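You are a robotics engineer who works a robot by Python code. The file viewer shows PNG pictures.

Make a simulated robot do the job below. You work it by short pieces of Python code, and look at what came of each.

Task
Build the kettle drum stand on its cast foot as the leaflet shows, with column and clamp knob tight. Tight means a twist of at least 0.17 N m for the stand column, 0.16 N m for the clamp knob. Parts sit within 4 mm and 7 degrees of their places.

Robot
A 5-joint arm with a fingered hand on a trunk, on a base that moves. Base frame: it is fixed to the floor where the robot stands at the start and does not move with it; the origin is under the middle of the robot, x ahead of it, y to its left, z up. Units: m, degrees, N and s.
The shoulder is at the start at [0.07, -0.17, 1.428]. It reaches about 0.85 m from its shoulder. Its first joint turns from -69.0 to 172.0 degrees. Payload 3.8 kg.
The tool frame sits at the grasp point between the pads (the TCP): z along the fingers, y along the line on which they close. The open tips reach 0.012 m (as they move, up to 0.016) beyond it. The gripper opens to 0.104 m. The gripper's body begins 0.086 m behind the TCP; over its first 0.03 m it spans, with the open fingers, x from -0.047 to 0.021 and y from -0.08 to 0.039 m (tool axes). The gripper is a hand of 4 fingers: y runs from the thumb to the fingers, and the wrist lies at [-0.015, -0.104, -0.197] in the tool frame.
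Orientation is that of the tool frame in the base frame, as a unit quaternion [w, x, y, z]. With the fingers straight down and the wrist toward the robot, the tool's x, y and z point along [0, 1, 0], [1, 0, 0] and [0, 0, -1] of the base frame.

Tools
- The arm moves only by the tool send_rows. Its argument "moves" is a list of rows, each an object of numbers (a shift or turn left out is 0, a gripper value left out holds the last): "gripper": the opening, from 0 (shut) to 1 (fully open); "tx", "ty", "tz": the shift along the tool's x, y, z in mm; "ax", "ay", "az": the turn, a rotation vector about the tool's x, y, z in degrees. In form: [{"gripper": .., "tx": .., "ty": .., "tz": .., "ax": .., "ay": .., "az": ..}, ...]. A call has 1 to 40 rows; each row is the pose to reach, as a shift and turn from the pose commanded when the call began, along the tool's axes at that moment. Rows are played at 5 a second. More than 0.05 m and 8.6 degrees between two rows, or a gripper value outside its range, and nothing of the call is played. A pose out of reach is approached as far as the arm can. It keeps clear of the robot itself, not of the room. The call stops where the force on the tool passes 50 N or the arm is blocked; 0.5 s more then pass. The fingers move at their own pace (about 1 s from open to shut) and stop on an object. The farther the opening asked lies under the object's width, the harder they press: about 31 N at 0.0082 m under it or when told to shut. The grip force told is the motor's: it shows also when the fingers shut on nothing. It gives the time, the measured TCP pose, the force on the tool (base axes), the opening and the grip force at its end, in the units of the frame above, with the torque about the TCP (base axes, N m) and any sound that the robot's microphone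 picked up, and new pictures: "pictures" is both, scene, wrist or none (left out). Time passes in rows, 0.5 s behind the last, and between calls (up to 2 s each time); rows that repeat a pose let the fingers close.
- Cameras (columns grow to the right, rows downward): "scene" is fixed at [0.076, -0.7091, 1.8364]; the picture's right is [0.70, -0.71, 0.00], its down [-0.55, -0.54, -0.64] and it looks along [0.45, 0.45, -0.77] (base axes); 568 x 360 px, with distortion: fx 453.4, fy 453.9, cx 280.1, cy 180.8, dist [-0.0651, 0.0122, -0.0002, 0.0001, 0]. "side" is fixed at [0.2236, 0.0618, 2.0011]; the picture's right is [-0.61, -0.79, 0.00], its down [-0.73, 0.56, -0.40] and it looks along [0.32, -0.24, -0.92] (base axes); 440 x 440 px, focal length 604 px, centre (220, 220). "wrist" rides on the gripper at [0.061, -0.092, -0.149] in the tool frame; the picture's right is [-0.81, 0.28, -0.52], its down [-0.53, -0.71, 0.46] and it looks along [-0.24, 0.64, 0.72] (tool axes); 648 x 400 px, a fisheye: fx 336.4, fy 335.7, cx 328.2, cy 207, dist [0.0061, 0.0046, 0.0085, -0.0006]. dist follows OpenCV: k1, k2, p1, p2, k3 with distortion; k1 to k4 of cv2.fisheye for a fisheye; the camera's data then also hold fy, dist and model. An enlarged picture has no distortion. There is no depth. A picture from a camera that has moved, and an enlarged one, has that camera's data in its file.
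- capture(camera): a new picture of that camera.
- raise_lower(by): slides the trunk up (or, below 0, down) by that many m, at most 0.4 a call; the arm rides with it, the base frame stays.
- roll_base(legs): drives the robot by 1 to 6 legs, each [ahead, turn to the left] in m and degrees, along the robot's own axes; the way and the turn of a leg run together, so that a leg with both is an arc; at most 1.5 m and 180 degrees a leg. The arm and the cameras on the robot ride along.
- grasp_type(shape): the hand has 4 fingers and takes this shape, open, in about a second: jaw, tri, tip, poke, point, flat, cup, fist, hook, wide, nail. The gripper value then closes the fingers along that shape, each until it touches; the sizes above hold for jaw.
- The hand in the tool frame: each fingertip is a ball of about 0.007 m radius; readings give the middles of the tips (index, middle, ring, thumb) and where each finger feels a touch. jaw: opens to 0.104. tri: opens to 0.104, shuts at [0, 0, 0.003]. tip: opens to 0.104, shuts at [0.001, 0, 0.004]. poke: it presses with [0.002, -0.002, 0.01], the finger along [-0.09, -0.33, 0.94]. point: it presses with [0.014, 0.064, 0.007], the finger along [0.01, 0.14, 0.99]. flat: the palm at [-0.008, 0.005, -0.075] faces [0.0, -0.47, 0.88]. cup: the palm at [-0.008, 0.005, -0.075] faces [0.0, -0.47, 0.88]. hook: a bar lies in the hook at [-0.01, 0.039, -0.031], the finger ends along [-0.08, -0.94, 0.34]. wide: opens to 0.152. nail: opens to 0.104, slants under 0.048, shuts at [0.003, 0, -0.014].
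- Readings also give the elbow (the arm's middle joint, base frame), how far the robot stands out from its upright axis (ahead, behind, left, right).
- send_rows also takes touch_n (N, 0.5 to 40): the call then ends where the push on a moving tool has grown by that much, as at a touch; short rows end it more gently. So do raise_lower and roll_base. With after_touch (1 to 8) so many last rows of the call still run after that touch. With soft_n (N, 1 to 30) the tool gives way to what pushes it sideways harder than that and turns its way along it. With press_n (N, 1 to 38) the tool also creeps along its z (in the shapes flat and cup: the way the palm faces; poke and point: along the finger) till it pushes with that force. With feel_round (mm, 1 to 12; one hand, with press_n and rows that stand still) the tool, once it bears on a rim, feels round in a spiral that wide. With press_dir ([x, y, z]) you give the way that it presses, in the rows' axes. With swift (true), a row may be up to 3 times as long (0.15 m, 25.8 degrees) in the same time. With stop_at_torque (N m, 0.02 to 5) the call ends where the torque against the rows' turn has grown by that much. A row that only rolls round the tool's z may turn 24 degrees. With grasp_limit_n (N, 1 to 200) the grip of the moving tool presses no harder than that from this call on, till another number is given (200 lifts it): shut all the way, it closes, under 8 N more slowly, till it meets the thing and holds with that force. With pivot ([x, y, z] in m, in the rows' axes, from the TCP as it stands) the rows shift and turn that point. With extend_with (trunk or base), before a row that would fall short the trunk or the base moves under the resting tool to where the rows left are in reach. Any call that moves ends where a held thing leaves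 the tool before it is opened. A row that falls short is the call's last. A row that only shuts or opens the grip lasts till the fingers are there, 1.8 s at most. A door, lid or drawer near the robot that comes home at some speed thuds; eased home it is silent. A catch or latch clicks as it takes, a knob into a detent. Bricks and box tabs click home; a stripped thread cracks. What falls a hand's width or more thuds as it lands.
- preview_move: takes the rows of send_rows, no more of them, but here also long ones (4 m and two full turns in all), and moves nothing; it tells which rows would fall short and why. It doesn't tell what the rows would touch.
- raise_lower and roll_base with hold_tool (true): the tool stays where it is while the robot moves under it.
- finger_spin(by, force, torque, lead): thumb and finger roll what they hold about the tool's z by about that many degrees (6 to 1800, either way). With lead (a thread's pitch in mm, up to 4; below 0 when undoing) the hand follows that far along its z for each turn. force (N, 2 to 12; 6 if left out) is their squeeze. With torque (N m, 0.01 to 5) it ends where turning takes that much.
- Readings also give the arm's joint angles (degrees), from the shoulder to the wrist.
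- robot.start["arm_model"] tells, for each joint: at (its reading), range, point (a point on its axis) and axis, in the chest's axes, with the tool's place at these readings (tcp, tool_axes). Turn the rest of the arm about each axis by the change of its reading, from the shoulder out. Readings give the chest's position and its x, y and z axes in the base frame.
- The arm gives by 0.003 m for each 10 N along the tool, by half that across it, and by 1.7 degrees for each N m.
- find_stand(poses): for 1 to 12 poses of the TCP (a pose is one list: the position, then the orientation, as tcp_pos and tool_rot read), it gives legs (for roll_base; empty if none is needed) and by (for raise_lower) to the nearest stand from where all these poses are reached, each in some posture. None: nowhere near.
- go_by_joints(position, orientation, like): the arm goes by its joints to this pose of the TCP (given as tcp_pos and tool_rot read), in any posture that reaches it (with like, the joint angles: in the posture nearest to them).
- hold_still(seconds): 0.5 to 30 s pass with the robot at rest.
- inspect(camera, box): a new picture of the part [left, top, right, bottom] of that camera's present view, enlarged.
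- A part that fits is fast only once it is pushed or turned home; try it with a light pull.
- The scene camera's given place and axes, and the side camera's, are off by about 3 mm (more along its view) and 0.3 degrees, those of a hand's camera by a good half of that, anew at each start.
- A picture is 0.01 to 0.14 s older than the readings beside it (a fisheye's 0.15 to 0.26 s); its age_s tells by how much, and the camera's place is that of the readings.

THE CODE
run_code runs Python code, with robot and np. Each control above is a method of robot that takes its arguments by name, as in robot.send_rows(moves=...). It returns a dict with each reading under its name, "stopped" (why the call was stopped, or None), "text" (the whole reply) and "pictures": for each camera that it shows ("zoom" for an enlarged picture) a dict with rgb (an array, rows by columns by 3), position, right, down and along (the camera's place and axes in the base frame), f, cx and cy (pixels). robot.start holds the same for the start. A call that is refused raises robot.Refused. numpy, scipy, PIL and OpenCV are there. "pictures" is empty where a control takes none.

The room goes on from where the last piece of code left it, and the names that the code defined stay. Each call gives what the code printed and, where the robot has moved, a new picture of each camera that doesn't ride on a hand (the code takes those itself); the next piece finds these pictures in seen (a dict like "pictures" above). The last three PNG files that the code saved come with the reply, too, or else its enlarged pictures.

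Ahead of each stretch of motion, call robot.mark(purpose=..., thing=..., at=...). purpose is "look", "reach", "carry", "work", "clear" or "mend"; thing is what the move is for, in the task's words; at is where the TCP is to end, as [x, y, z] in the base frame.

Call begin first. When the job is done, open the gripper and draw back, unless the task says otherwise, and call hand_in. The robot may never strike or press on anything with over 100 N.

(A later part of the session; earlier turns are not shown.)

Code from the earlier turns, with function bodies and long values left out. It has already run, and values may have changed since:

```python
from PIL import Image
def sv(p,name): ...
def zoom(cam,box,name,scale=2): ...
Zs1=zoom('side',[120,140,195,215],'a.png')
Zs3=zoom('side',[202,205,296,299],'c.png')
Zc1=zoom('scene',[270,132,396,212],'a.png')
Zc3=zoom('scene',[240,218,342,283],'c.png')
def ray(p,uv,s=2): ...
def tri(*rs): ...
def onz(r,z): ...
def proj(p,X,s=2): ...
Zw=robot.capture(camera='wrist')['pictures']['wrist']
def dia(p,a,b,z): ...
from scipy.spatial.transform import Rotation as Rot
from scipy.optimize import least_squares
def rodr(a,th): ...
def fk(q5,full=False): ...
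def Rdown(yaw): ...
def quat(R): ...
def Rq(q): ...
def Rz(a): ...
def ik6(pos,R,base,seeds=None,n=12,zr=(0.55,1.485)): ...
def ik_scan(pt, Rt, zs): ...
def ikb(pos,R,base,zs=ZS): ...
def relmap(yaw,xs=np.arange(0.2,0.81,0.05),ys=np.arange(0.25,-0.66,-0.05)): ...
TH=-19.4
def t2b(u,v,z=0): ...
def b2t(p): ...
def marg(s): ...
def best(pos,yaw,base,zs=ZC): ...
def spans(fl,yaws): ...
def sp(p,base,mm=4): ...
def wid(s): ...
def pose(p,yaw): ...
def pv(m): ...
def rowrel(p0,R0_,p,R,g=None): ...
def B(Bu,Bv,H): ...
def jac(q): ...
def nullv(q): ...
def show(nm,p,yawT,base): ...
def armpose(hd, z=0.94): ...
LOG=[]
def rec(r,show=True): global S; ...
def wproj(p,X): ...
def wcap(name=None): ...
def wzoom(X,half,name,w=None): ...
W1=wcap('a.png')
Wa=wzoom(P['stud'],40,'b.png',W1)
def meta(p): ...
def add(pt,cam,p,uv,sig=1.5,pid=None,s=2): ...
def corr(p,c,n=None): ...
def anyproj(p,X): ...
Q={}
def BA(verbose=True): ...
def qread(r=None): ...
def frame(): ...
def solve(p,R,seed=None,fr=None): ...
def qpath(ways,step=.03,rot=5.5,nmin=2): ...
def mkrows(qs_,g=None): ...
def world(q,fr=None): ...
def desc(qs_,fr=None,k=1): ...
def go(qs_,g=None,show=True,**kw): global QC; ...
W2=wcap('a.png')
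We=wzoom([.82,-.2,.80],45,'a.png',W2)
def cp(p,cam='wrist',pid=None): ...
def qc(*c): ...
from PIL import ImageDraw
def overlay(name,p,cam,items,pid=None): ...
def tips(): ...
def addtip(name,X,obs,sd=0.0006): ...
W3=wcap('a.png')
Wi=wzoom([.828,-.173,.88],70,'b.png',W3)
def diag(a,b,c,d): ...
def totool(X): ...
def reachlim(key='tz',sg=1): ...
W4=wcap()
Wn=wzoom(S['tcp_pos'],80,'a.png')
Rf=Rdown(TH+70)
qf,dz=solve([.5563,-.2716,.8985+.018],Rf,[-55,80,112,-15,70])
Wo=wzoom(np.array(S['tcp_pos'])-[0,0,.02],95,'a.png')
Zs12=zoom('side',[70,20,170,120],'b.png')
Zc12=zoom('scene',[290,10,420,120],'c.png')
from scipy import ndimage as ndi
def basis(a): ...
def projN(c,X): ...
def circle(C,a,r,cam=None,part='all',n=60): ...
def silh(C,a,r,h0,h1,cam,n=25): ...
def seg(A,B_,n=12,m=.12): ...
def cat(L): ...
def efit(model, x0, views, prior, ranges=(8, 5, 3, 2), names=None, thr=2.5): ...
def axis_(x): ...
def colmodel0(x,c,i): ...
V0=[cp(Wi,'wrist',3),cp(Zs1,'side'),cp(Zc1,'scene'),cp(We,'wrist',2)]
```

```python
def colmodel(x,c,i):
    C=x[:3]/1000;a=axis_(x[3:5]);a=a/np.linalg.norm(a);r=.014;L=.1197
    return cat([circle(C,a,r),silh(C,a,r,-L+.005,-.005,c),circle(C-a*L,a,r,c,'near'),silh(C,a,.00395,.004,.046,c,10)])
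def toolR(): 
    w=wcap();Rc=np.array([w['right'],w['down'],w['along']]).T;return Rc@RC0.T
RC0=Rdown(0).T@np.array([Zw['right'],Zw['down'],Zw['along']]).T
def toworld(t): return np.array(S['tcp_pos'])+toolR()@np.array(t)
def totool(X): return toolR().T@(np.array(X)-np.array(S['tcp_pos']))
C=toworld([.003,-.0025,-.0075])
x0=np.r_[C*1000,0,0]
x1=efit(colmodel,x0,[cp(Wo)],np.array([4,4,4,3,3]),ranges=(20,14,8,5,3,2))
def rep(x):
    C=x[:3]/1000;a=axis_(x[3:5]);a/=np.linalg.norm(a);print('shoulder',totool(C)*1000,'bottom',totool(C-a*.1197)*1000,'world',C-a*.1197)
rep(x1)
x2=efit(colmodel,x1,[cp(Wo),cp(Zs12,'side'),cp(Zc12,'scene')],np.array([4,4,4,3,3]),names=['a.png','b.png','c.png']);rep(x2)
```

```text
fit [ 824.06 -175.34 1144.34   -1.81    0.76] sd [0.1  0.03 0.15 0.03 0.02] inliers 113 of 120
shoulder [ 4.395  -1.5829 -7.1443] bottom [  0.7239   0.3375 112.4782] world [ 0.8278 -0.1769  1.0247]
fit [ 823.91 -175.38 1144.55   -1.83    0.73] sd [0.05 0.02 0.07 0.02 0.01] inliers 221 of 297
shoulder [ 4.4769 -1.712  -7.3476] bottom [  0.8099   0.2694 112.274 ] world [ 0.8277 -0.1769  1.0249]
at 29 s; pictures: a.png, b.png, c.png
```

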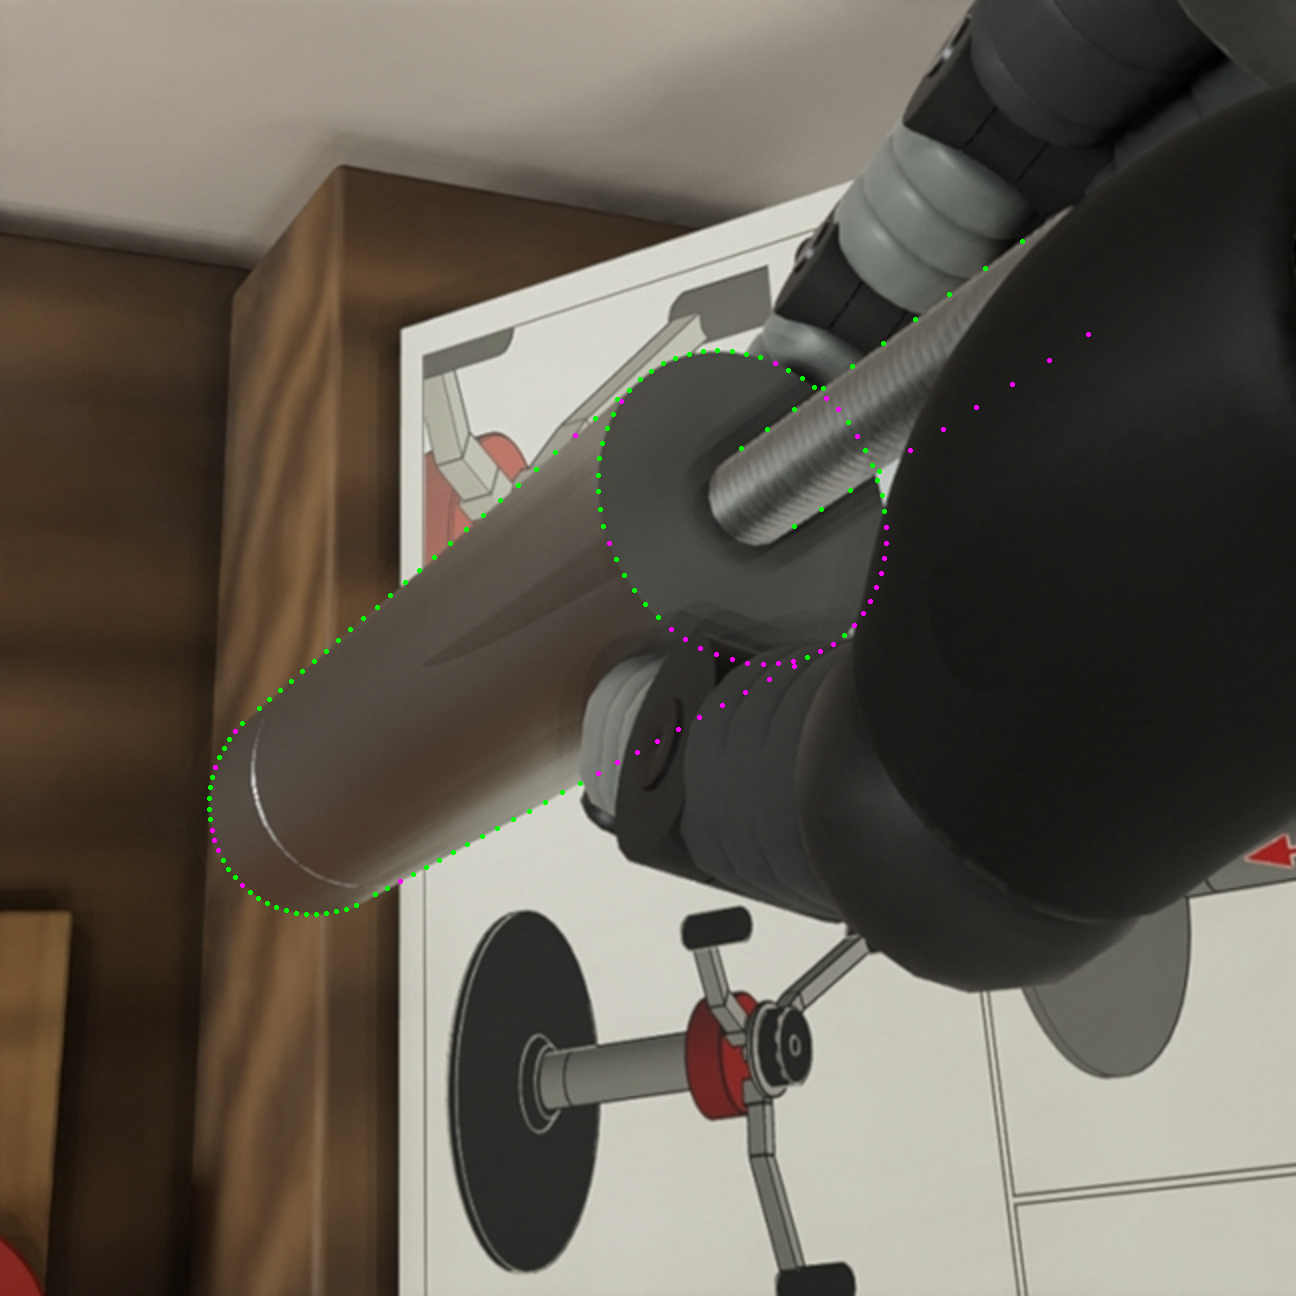

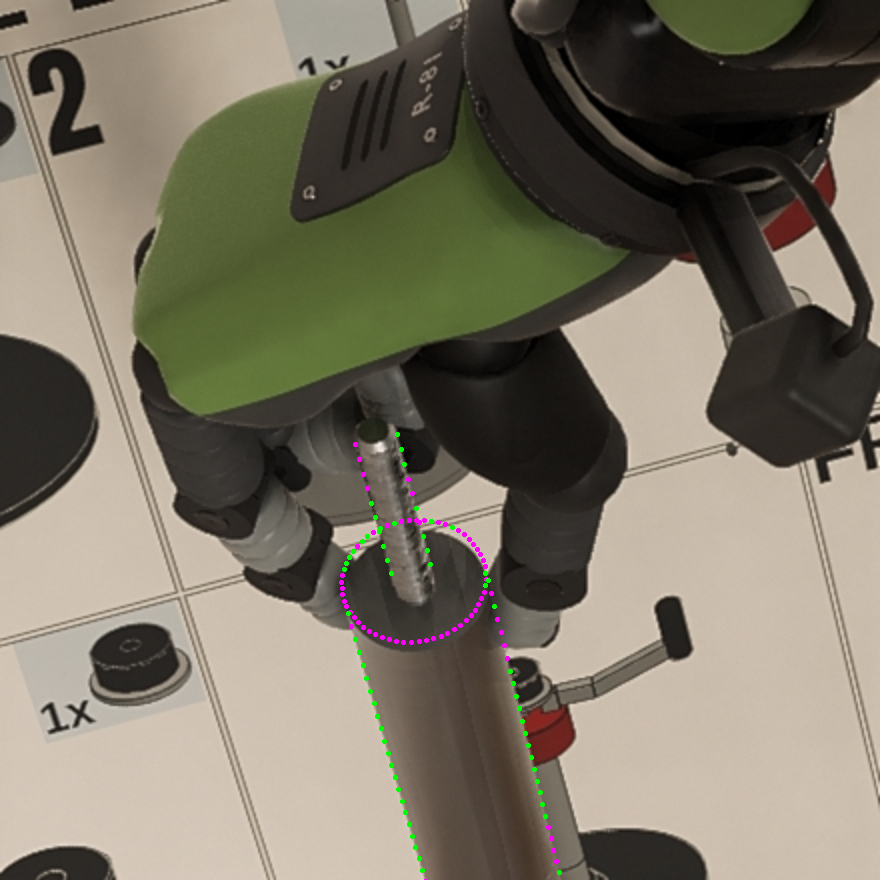

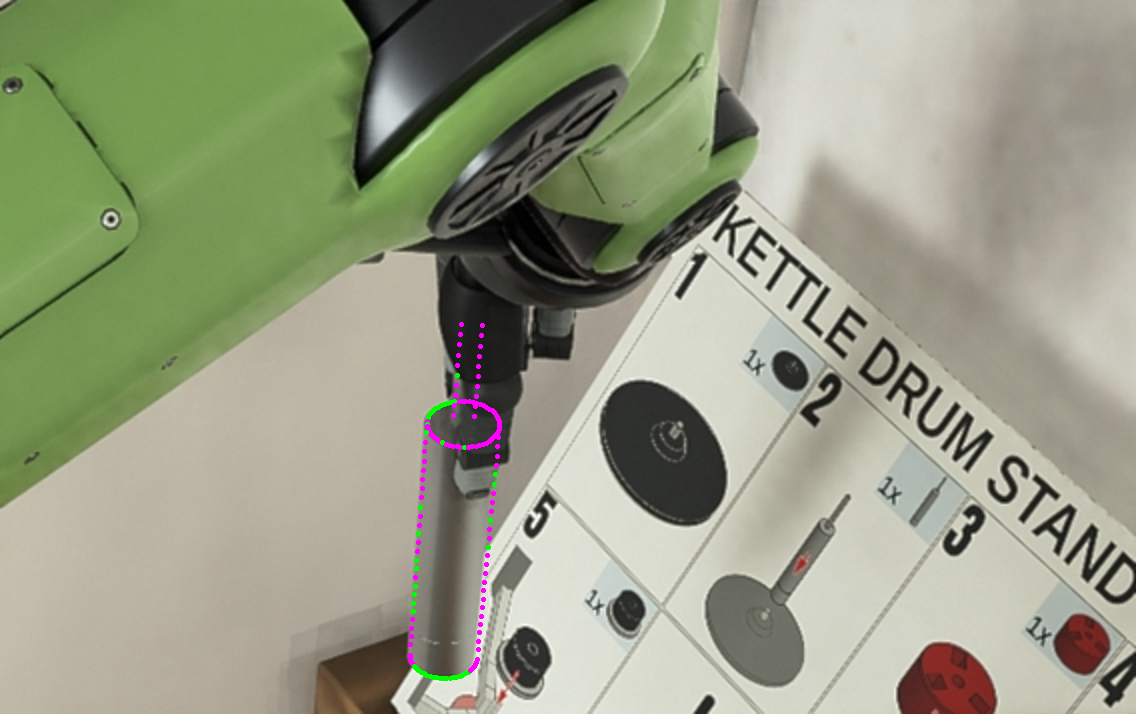

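```python
def align(R,a_t,frac=1.):
    # turn R as little as possible so that the tool-frame axis a_t points straight up
    a=R@a_t;a/=np.linalg.norm(a);w=np.cross(a,[0,0,1.]);return Rot.from_rotvec(w/max(1e-9,np.linalg.norm(w))*np.arcsin(np.linalg.norm(w))*frac).as_matrix()@R
sh_t=np.array([.0044,-.0016,-.0072]);bt_t=np.array([.0007,.0003,.1124])
QC=qread().astype(float)
Rf=align(Rdown(TH+70),sh_t-bt_t)
STUD=Q['stud'].copy()
qf,dz=solve(STUD-Rf@bt_t,Rf,[-55,80,112,-15,70]);print(qf,dz)
path=qpath([qf]);desc(path,k=3)
print('lowest bottom',min((world(q)[0]+world(q)[1]@bt_t)[2] for q in path))
assert dz<-.008
r=go(path)
W5=wcap();Wp=wzoom(np.array(S['tcp_pos'])-[0,0,.05],100,'a.png',W5)
Zs13=zoom('side',[200,180,310,290],'b.png');Zc13=zoom('scene',[230,190,350,280],'c.png')
```

```text
[-55.6195  82.529  112.386  -14.5785  74.7617] -0.021450895266829098
[-51 128  76  18 123] tbl [ 0.3373 -0.2132  1.1274] tilt 0.3 hd 65
[-51 121  82  13 116] tbl [ 0.3207 -0.2509  1.0815] tilt 0.8 hd 66
[-52 112  89   6 106] tbl [ 0.2841 -0.2982  1.0233] tilt 1.5 hd 67
[-54 101  98  -1  94] tbl [ 0.2279 -0.3414  0.9698] tilt 1.9 hd 68
[-55  90 106  -9  83] tbl [ 0.1653 -0.3708  0.934 ] tilt 2.1 hd 69
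[-56  83 112 -15  75] tbl [ 0.1189 -0.3844  0.9183] tilt 2.0 hd 70
lowest bottom 0.8059515762568527
time: 32.4
tcp_pos: [0.5593, -0.2726, 0.9183]
tool_rot: [-0.019, 0.339, 0.941, -0.006]
contact_force: [-0.3, -0.1, -2.3]
wrist_torque: [0.02, -0.02, -0.01]
grip_width: 0.0176
gripper_force: 19.3
shape: tip
fingertips: [[-0.0006, 0.0144, 0.0035], [-0.0093, -0.0035, -0.0585], [-0.025, -0.0036, -0.0658], [0.0015, -0.02, 0.0031]]
touch: [[0.0005, 0.0112, 0.0038], -, -, [0.0016, -0.015, 0.0035]]
joint angles: [-55.9, 83.3, 0.0, 112.5, 0.0, -14.9, 75.7]
elbow: [0.4402, -0.5264, 1.3409]
joints allow a turn about the tool's z of: [10.0, -10.0]
trunk travel left (down, up): [-0.838, 0.102]
robot x, y, heading: [0.0719, -0.1751, 39.9]
stands out: [0.357, 0.272, 0.309, 0.574]
chest position: [0.0739, -0.1732, 1.3868]
chest axes: [[0.768, 0.6404, 0.0003], [-0.6404, 0.768, 0.0004], [0.0, -0.0005, 1.0]]
!! joints differ [-0.2805  0.771   0.114  -0.3215  0.9383] None
at 32 s; pictures: scene, side, a.png, b.png, c.png
```

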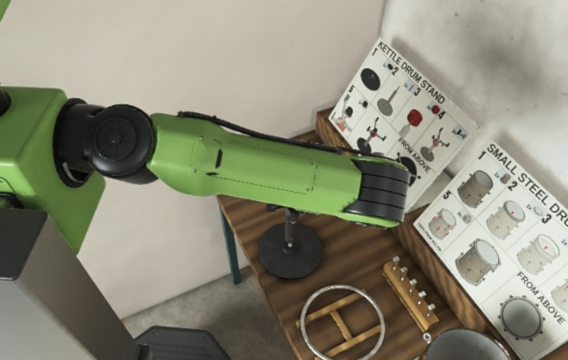

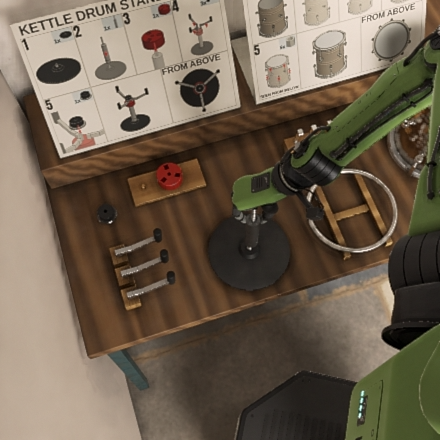

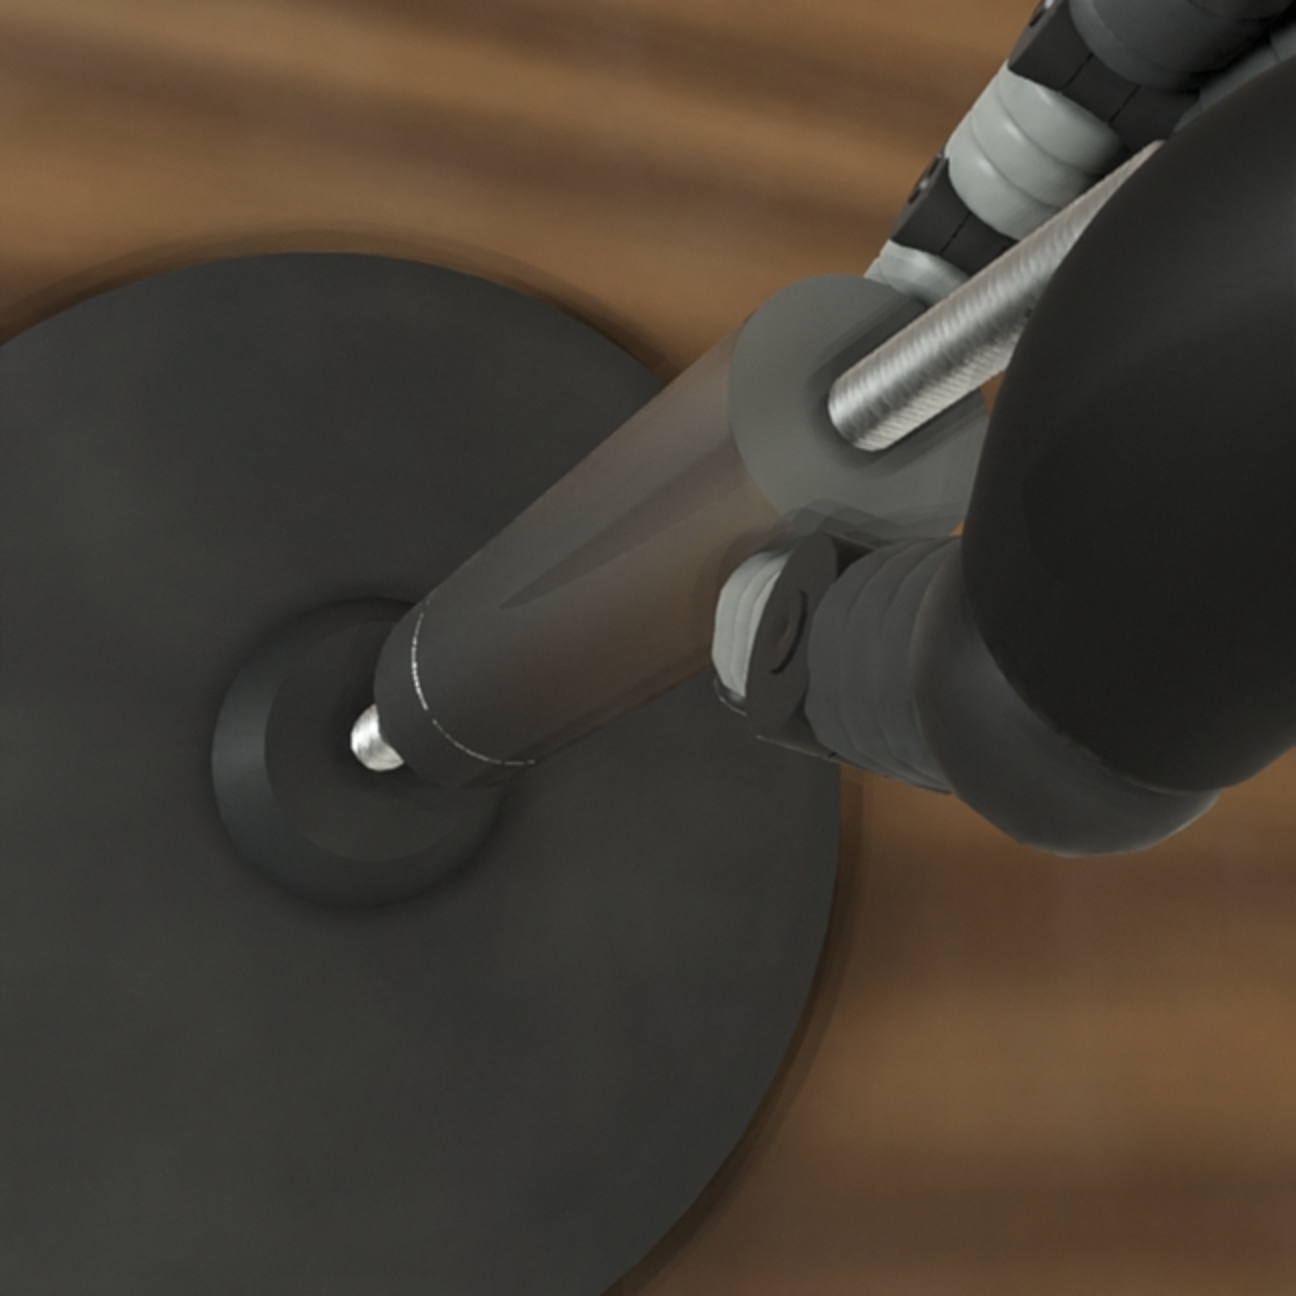

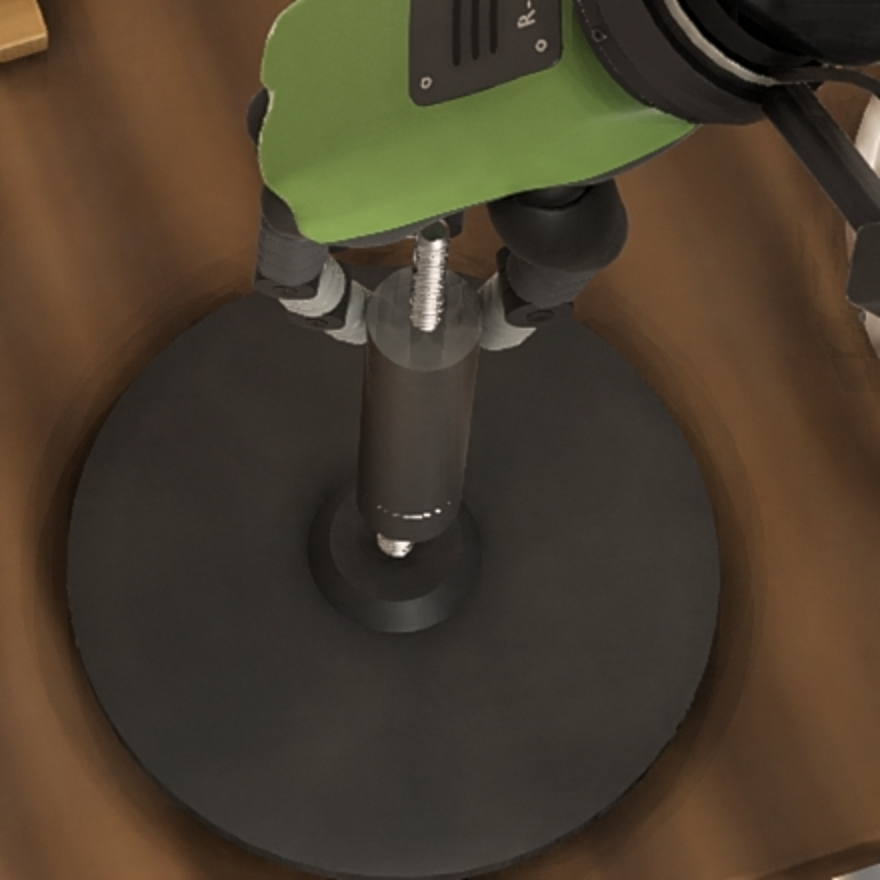

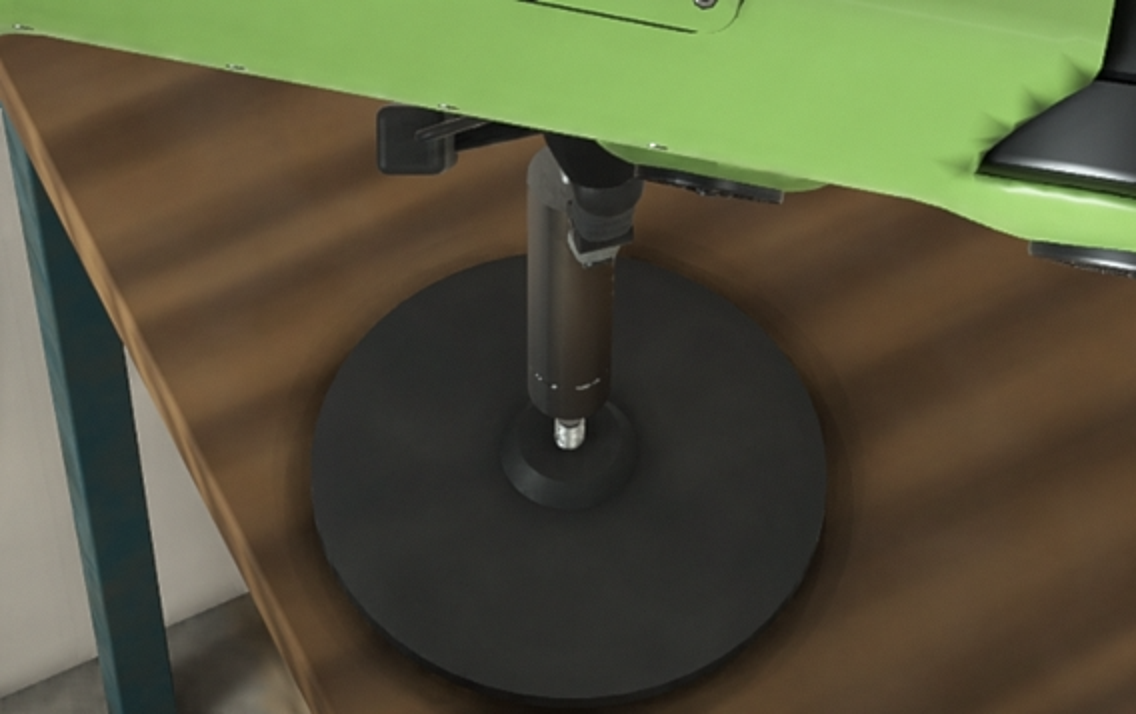

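```python
def footmodel(x,c,i):
    C=x[:3]/1000;a=np.array([0,0,1.])
    return cat([circle(C,a,x[3]/1000),circle(C-a*x[4]/1000,a,x[5]/1000,c,'near'),circle(C-a*x[6]/1000,a,x[7]/1000,c,'far',120),circle(C,a,x[8]/1000,c,'near',30)])
xf=efit(footmodel,np.r_[Q['boss']*1000,18,12,24,13,90,5],[cp(Zs3,'side'),cp(Zc3,'scene'),cp(Wa,'wrist',1)],np.array([2,2,2,1,3,2,3,3,.5]),ranges=(6,4,3,2),thr=1)
FD=xf[3:]
xfw=efit(lambda x,c,i:footmodel(np.r_[x,FD],c,i),xf[:3],[cp(Wp)],np.array([3,3,3]),ranges=(10,6,4,3,2),thr=1,names=['a.png'])
xff=efit(lambda x,c,i:footmodel(np.r_[x,FD],c,i),xf[:3],[cp(Zs13,'side'),cp(Zc13,'scene')],np.array([3,3,3]),ranges=(4,3,2),thr=1)
C=toworld(sh_t)
xw=efit(colmodel,np.r_[C*1000,0,0],[cp(Wp)],np.array([3,3,3,2,2]),ranges=(8,5,3,2),thr=1);rep(xw)
xs=efit(colmodel,xw,[cp(Zs13,'side'),cp(Zc13,'scene')],np.array([3,3,3,2,2]),ranges=(6,4,3,2),thr=1,names=['b.png','c.png']);rep(xs)
def bottom(x): a=axis_(x[3:5]);return x[:3]-a/np.linalg.norm(a)*119.7
print('wrist',bottom(xw)-xfw,'fixed',bottom(xs)-xff)
```

```text
fit [ 556.28 -271.61  770.7    18.      7.98   24.01   18.45   90.02    4.74] sd [0.03 0.02 0.08 0.01 0.16 0.05 0.14 0.05 0.03] inliers 365 of 391
fit [ 556.17 -271.95  770.68] sd [0.13 0.05 0.26] inliers 30 of 48
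fit [ 556.29 -271.68  770.72] sd [0.04 0.03 0.09] inliers 247 of 283
fit [ 554.94 -270.12  925.16    0.53    0.37] sd [0.1  0.05 0.18 0.03 0.02] inliers 109 of 121
shoulder [ 5.1677 -1.0164 -6.6762] bottom [  1.5981   0.3111 112.9598] world [ 0.5538 -0.2709  0.8055]
fit [ 554.44 -271.01  926.88    0.02    0.77] sd [0.05 0.05 0.11 0.04 0.04] inliers 213 of 238
shoulder [ 5.037  -2.0628 -8.3795] bottom [  0.1078  -0.7007 111.2078] world [ 0.5544 -0.2726  0.8072]
wrist [-2.3405  1.0609 34.7958] fixed [-1.8935 -0.9424 36.4701]
at 32 s; pictures: a.png, b.png, c.png
```

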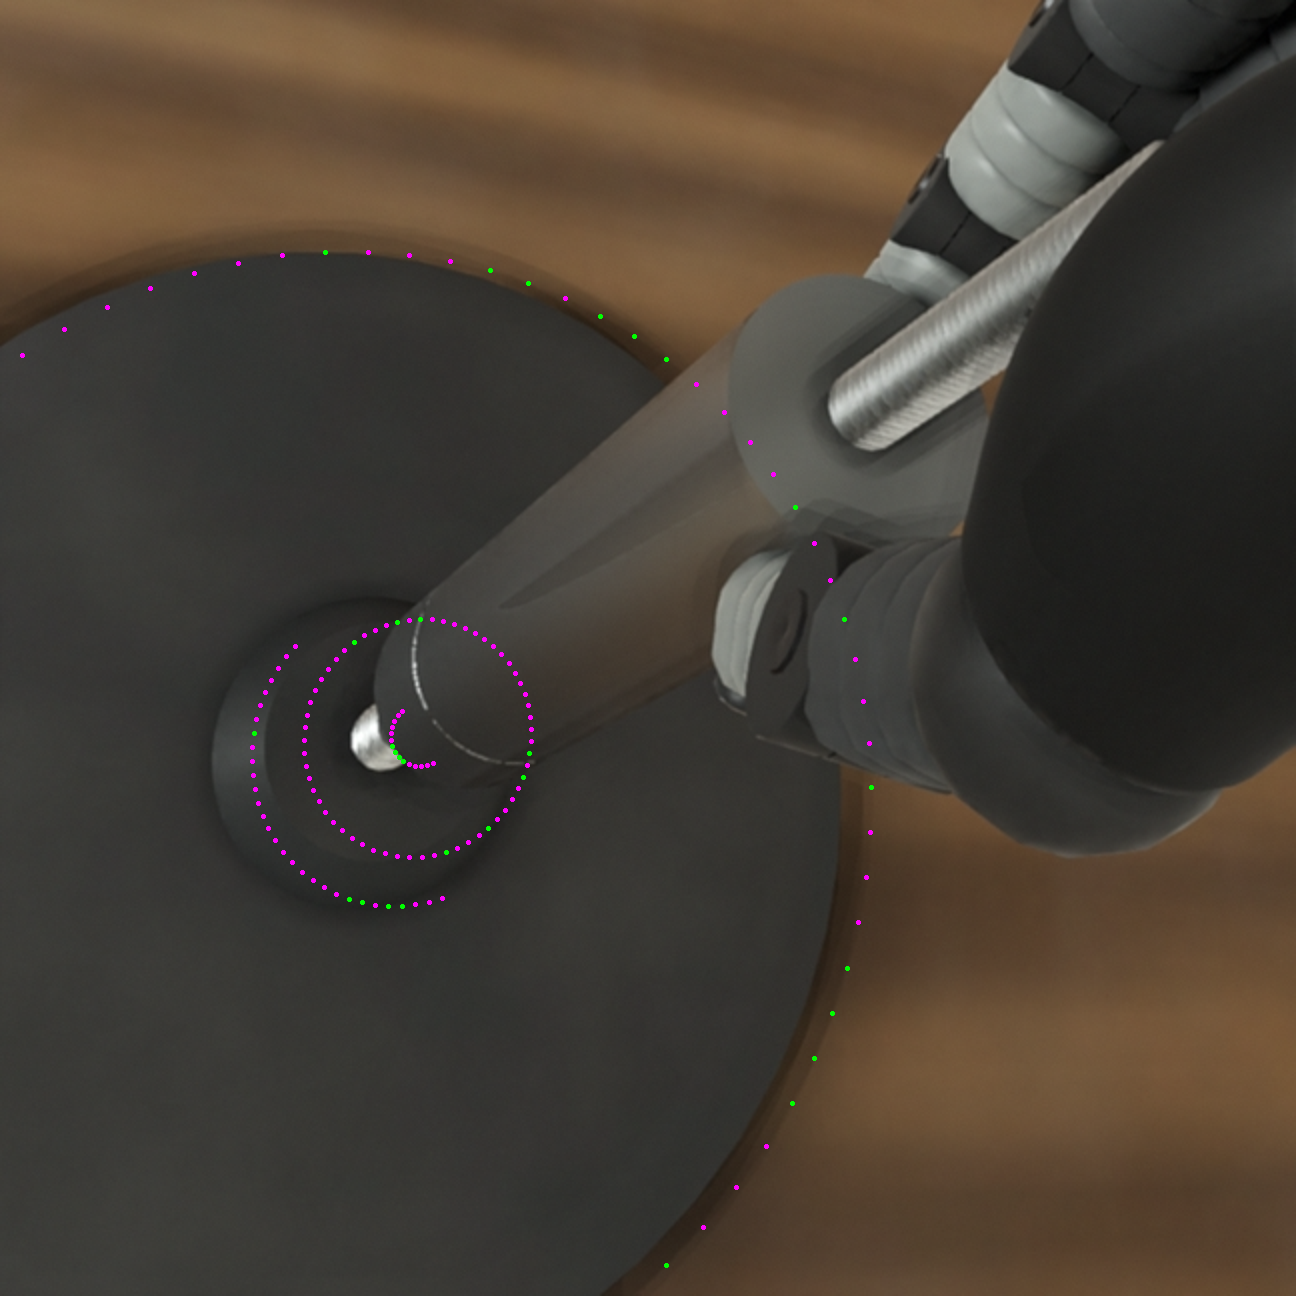

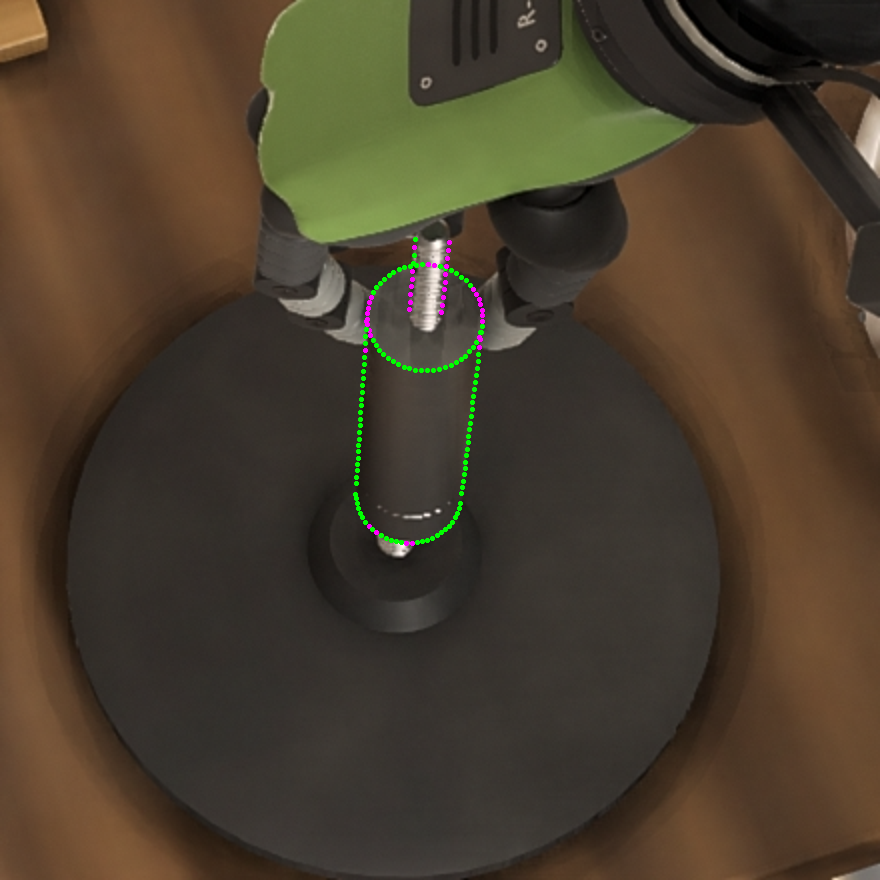

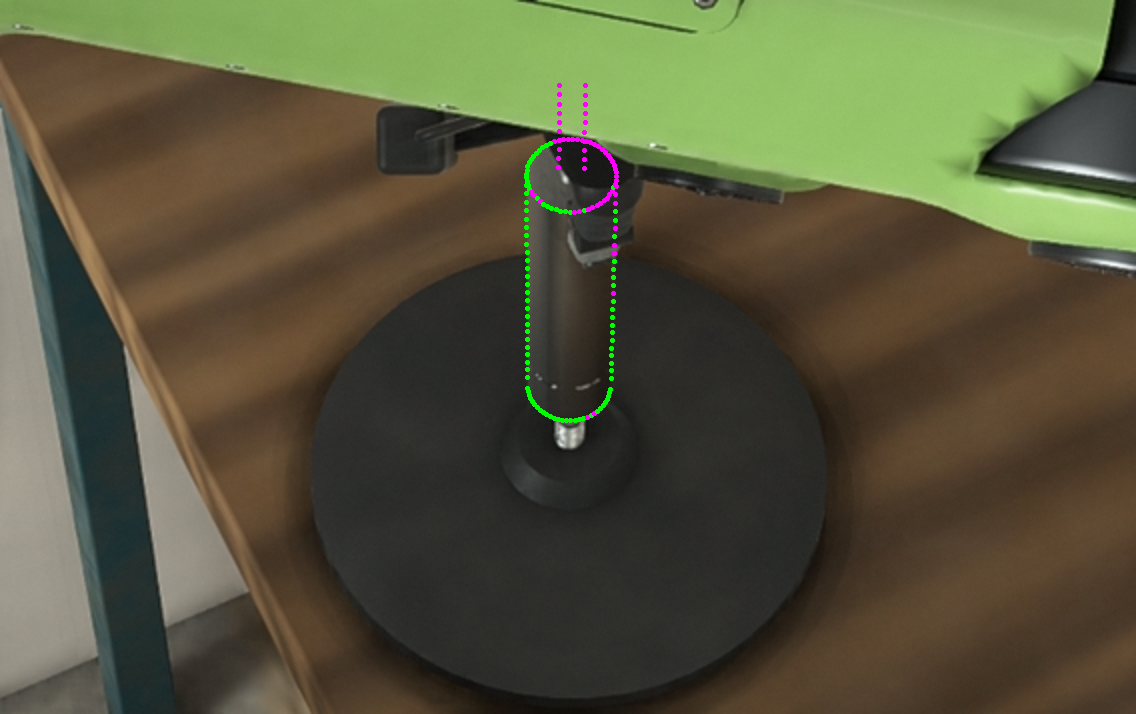

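```python
r=robot.capture(camera='wrist');print(r.keys(),r['text'])
CT0=Rdown(0).T@(Zw['position']-np.array(robot.start['tcp_pos']));print(CT0)
def toolpose():
    w=wcap();Rc=np.array([w['right'],w['down'],w['along']]).T;U,_,V=np.linalg.svd(Rc@RC0.T);R=U@V
    return w['position']-R@CT0,R
print(toolpose()[0],S['tcp_pos'],quat(toolpose()[1]),S['tool_rot'],meta(W5)['position'],wcap()['position'])
Wp=wzoom(np.array(S['tcp_pos'])-[0,0,.05],100,'a.png')
Zs13=zoom('side',[212,190,292,270],'b.png');Zc13=zoom('scene',[240,200,340,263],'c.png')
xfw=efit(lambda x,c,i:footmodel(np.r_[x,FD],c,i),xf[:3],[cp(Wp)],np.array([3,3,3]),ranges=(14,10,6,4,3,2),thr=1,names=['a.png'])
xff=efit(lambda x,c,i:footmodel(np.r_[x,FD],c,i),xf[:3],[cp(Zs13,'side'),cp(Zc13,'scene')],np.array([3,3,3]),ranges=(4,3,2),thr=1)
p_,R_=toolpose();C=p_+R_@sh_t
xw=efit(colmodel,np.r_[C*1000,0,0],[cp(Wp)],np.array([3,3,3,2,2]),ranges=(8,5,3,2),thr=1)
xs=efit(colmodel,xw,[cp(Zs13,'side'),cp(Zc13,'scene')],np.array([3,3,3,2,2]),ranges=(8,6,4,3,2),thr=1,names=['b.png','c.png'])
print('wrist',bottom(xw)-xfw,'fixed',bottom(xs)-xff)
```

```text
dict_keys(['stopped', 'text', 'taken', 'pictures']) taken
[ 0.0608 -0.0903 -0.1504]
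[ 0.558  -0.2735  0.9176] [0.5593, -0.2726, 0.9183] [-0.019165626514697134, 0.3387841054188147, 0.9406569815986466, -0.004738316747107971] [-0.019, 0.339, 0.941, -0.006] [ 0.4596 -0.3049  1.0719] [ 0.4596 -0.3049  1.0719]
fit [ 552.56 -271.19  771.16] sd [0.09 0.05 0.25] inliers 37 of 57
fit [ 556.26 -271.69  770.66] sd [0.03 0.02 0.07] inliers 246 of 264
fit [ 554.89 -270.13  925.22    0.52    0.36] sd [0.11 0.05 0.18 0.03 0.02] inliers 111 of 124
fit [ 554.53 -271.05  926.75    0.03    0.78] sd [0.04 0.03 0.08 0.02 0.03] inliers 231 of 253
wrist [ 1.2406  0.2965 34.3608] fixed [-1.7944 -0.9978 36.4003]
at 32 s; pictures: a.png, b.png, c.png
```

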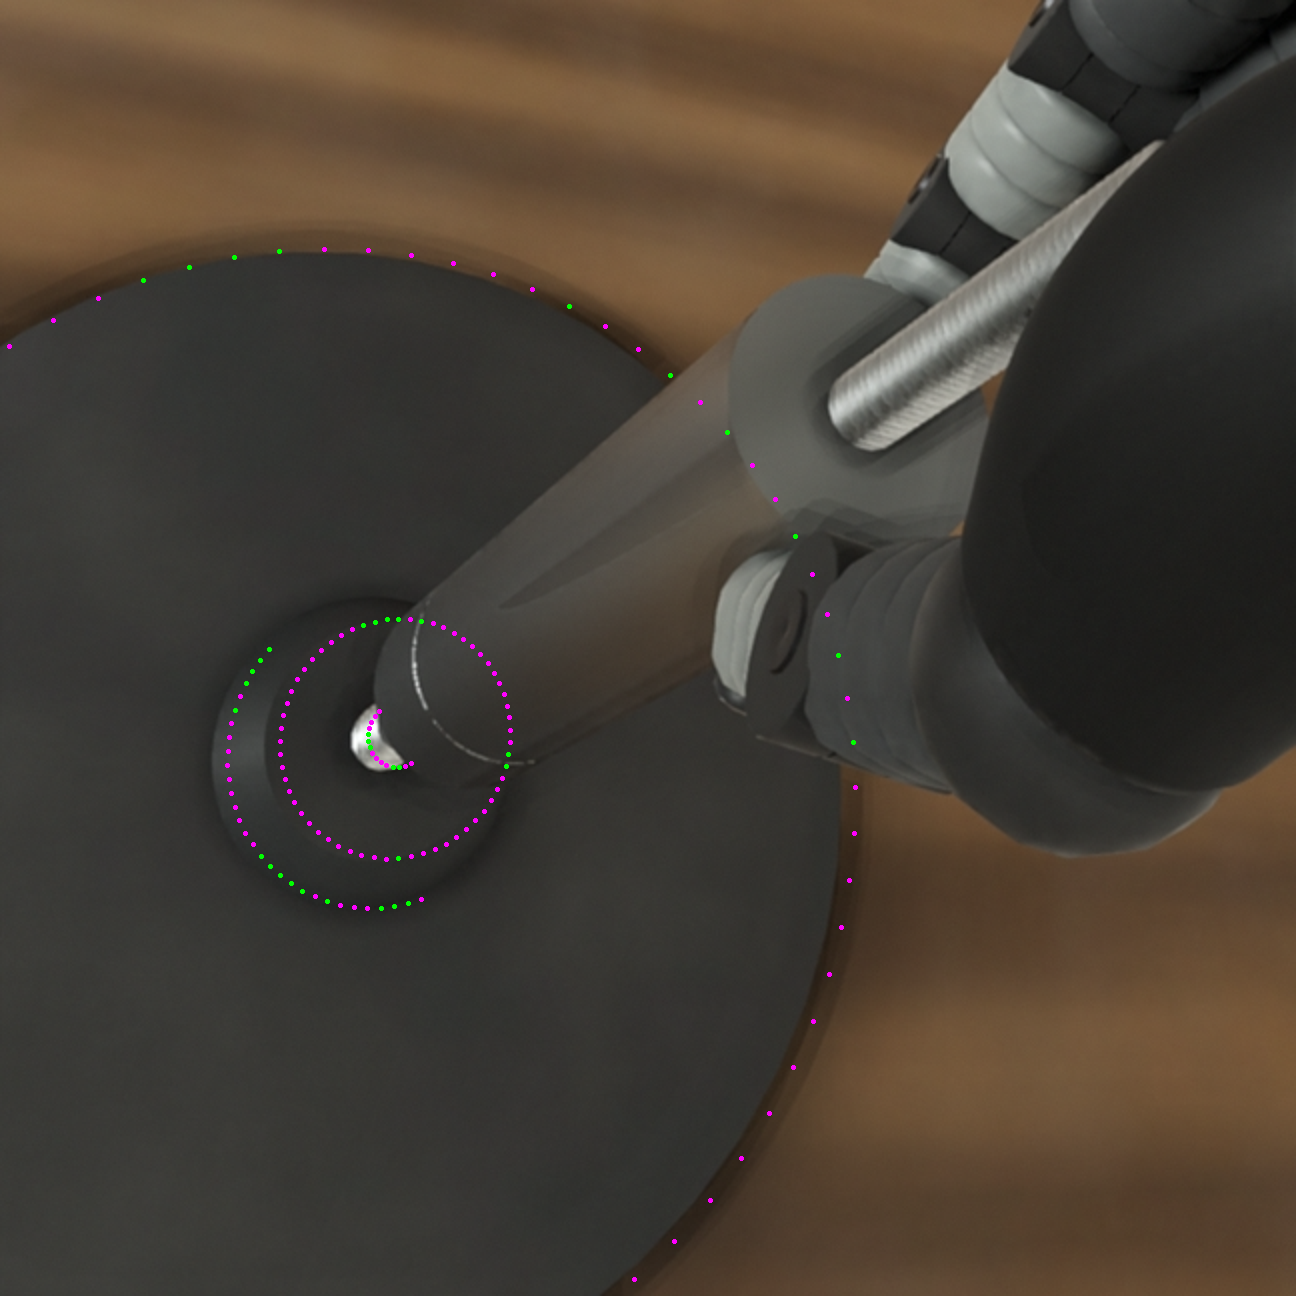

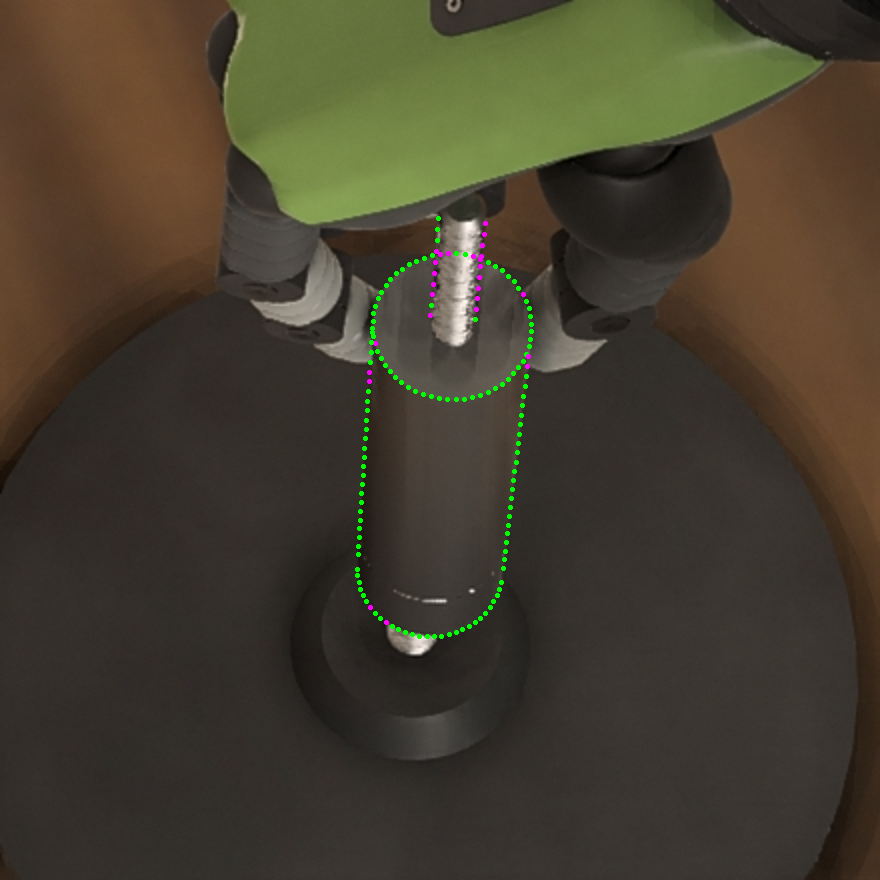

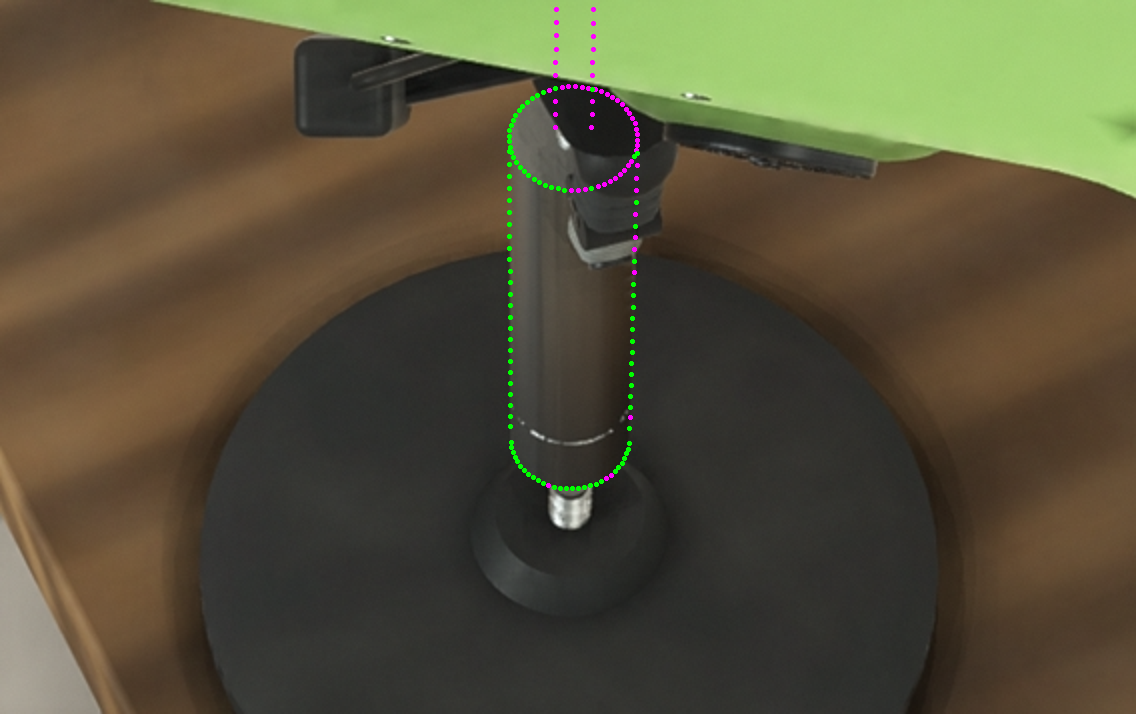

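```python
def camrel(w,Sx):
    R=Rq(Sx['tool_rot']);Rc=np.array([w['right'],w['down'],w['along']]).T
    return R.T@(w['position']-np.array(Sx['tcp_pos']))*1000,np.degrees(Rot.from_matrix(R.T@Rc@RC0.T).as_rotvec())
for w,i in ((W1,0),(W2,2),(W3,3),(W4,6),(Wn,7),(Wo,8),(W5,9)): print(LOG[i]['time'],*camrel(w,LOG[i]))
def settle(t=.5,show=True): return rec(robot.hold_still(seconds=t),show)
r=settle(.6)
Wp=wzoom(np.array(S['tcp_pos'])-[0,0,.05],100,'a.png');print(*camrel(Wp,S))
Zs13=zoom('side',[212,190,292,270],'b.png');Zc13=zoom('scene',[240,200,340,263],'c.png')
xfw=efit(lambda x,c,i:footmodel(np.r_[x,FD],c,i),xf[:3],[cp(Wp)],np.array([3,3,3]),ranges=(14,10,6,4,3,2),thr=1,names=['a.png'])
xff=efit(lambda x,c,i:footmodel(np.r_[x,FD],c,i),xf[:3],[cp(Zs13,'side'),cp(Zc13,'scene')],np.array([3,3,3]),ranges=(4,3,2),thr=1)
p_,R_=toolpose();C=p_+R_@sh_t
xw=efit(colmodel,np.r_[C*1000,0,0],[cp(Wp)],np.array([3,3,3,2,2]),ranges=(8,5,3,2),thr=1)
xs=efit(colmodel,xw,[cp(Zs13,'side'),cp(Zc13,'scene')],np.array([3,3,3,2,2]),ranges=(8,6,4,3,2),thr=1,names=['b.png','c.png'])
print('wrist',bottom(xw)-xfw,'fixed',bottom(xs)-xff)
```

```text
9.0 [  58.8628  -91.9711 -149.9848] [-0.0102  0.0399  0.0319]
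14.0 [  61.6392  -92.3004 -149.3845] [-0.0447  0.128  -0.1263]
17.4 [  60.7283  -94.5081 -149.6456] [-0.1117  0.0344 -0.0671]
23.5 [  60.2499  -91.6078 -148.5712] [ 0.0538 -0.1324 -0.1229]
25.2 [  60.3282  -92.8237 -150.5626] [ 0.0068 -0.0334 -0.1389]
28.8 [  60.3567  -92.1037 -149.451 ] [-0.018   0.0171 -0.0323]
32.4 [  60.9966  -92.1248 -149.562 ] [-0.1289  0.0674 -0.0128]
time: 33.0
tcp_pos: [0.5594, -0.2728, 0.9181]
tool_rot: [-0.02, 0.339, 0.941, -0.006]
contact_force: [0.9, -0.5, -1.7]
mean force: [0.01, 0.13, -2.12]
wrist_torque: [-0.03, 0.04, -0.02]
grip_width: 0.0176
gripper_force: 20.1
shape: tip
fingertips: [[-0.0006, 0.0144, 0.0035], [-0.0093, -0.0035, -0.0585], [-0.025, -0.0036, -0.0658], [0.0015, -0.02, 0.0031]]
touch: [[0.001, 0.0108, 0.0037], -, -, [0.0017, -0.0148, 0.0026]]
joint angles: [-55.9, 83.4, 0.0, 112.4, 0.0, -14.7, 75.8]
elbow: [0.4402, -0.5264, 1.3409]
trunk travel left (down, up): [-0.838, 0.102]
robot x, y, heading: [0.0719, -0.1751, 39.9]
stands out: [0.357, 0.272, 0.309, 0.574]
chest position: [0.0743, -0.173, 1.3867]
chest axes: [[0.768, 0.6404, 0.0], [-0.6404, 0.768, 0.0004], [0.0003, -0.0003, 1.0]]
[  59.8156  -91.6621 -149.7479] [-0.0543 -0.063  -0.0534]
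fit [ 557.26 -272.27  770.29] sd [0.05 0.03 0.13] inliers 93 of 106
fit [ 556.26 -271.69  770.65] sd [0.03 0.02 0.07] inliers 252 of 270
fit [ 555.87 -271.12  925.77   -0.02    0.86] sd [0.09 0.04 0.16 0.03 0.02] inliers 117 of 127
fit [ 554.55 -271.07  926.79   -0.09    0.84] sd [0.04 0.03 0.07 0.02 0.03] inliers 235 of 246
wrist [-1.3457 -0.654  35.7913] fixed [-1.5249 -1.1345 36.4486]
at 33 s; pictures: scene, side, a.png, b.png, c.png
```

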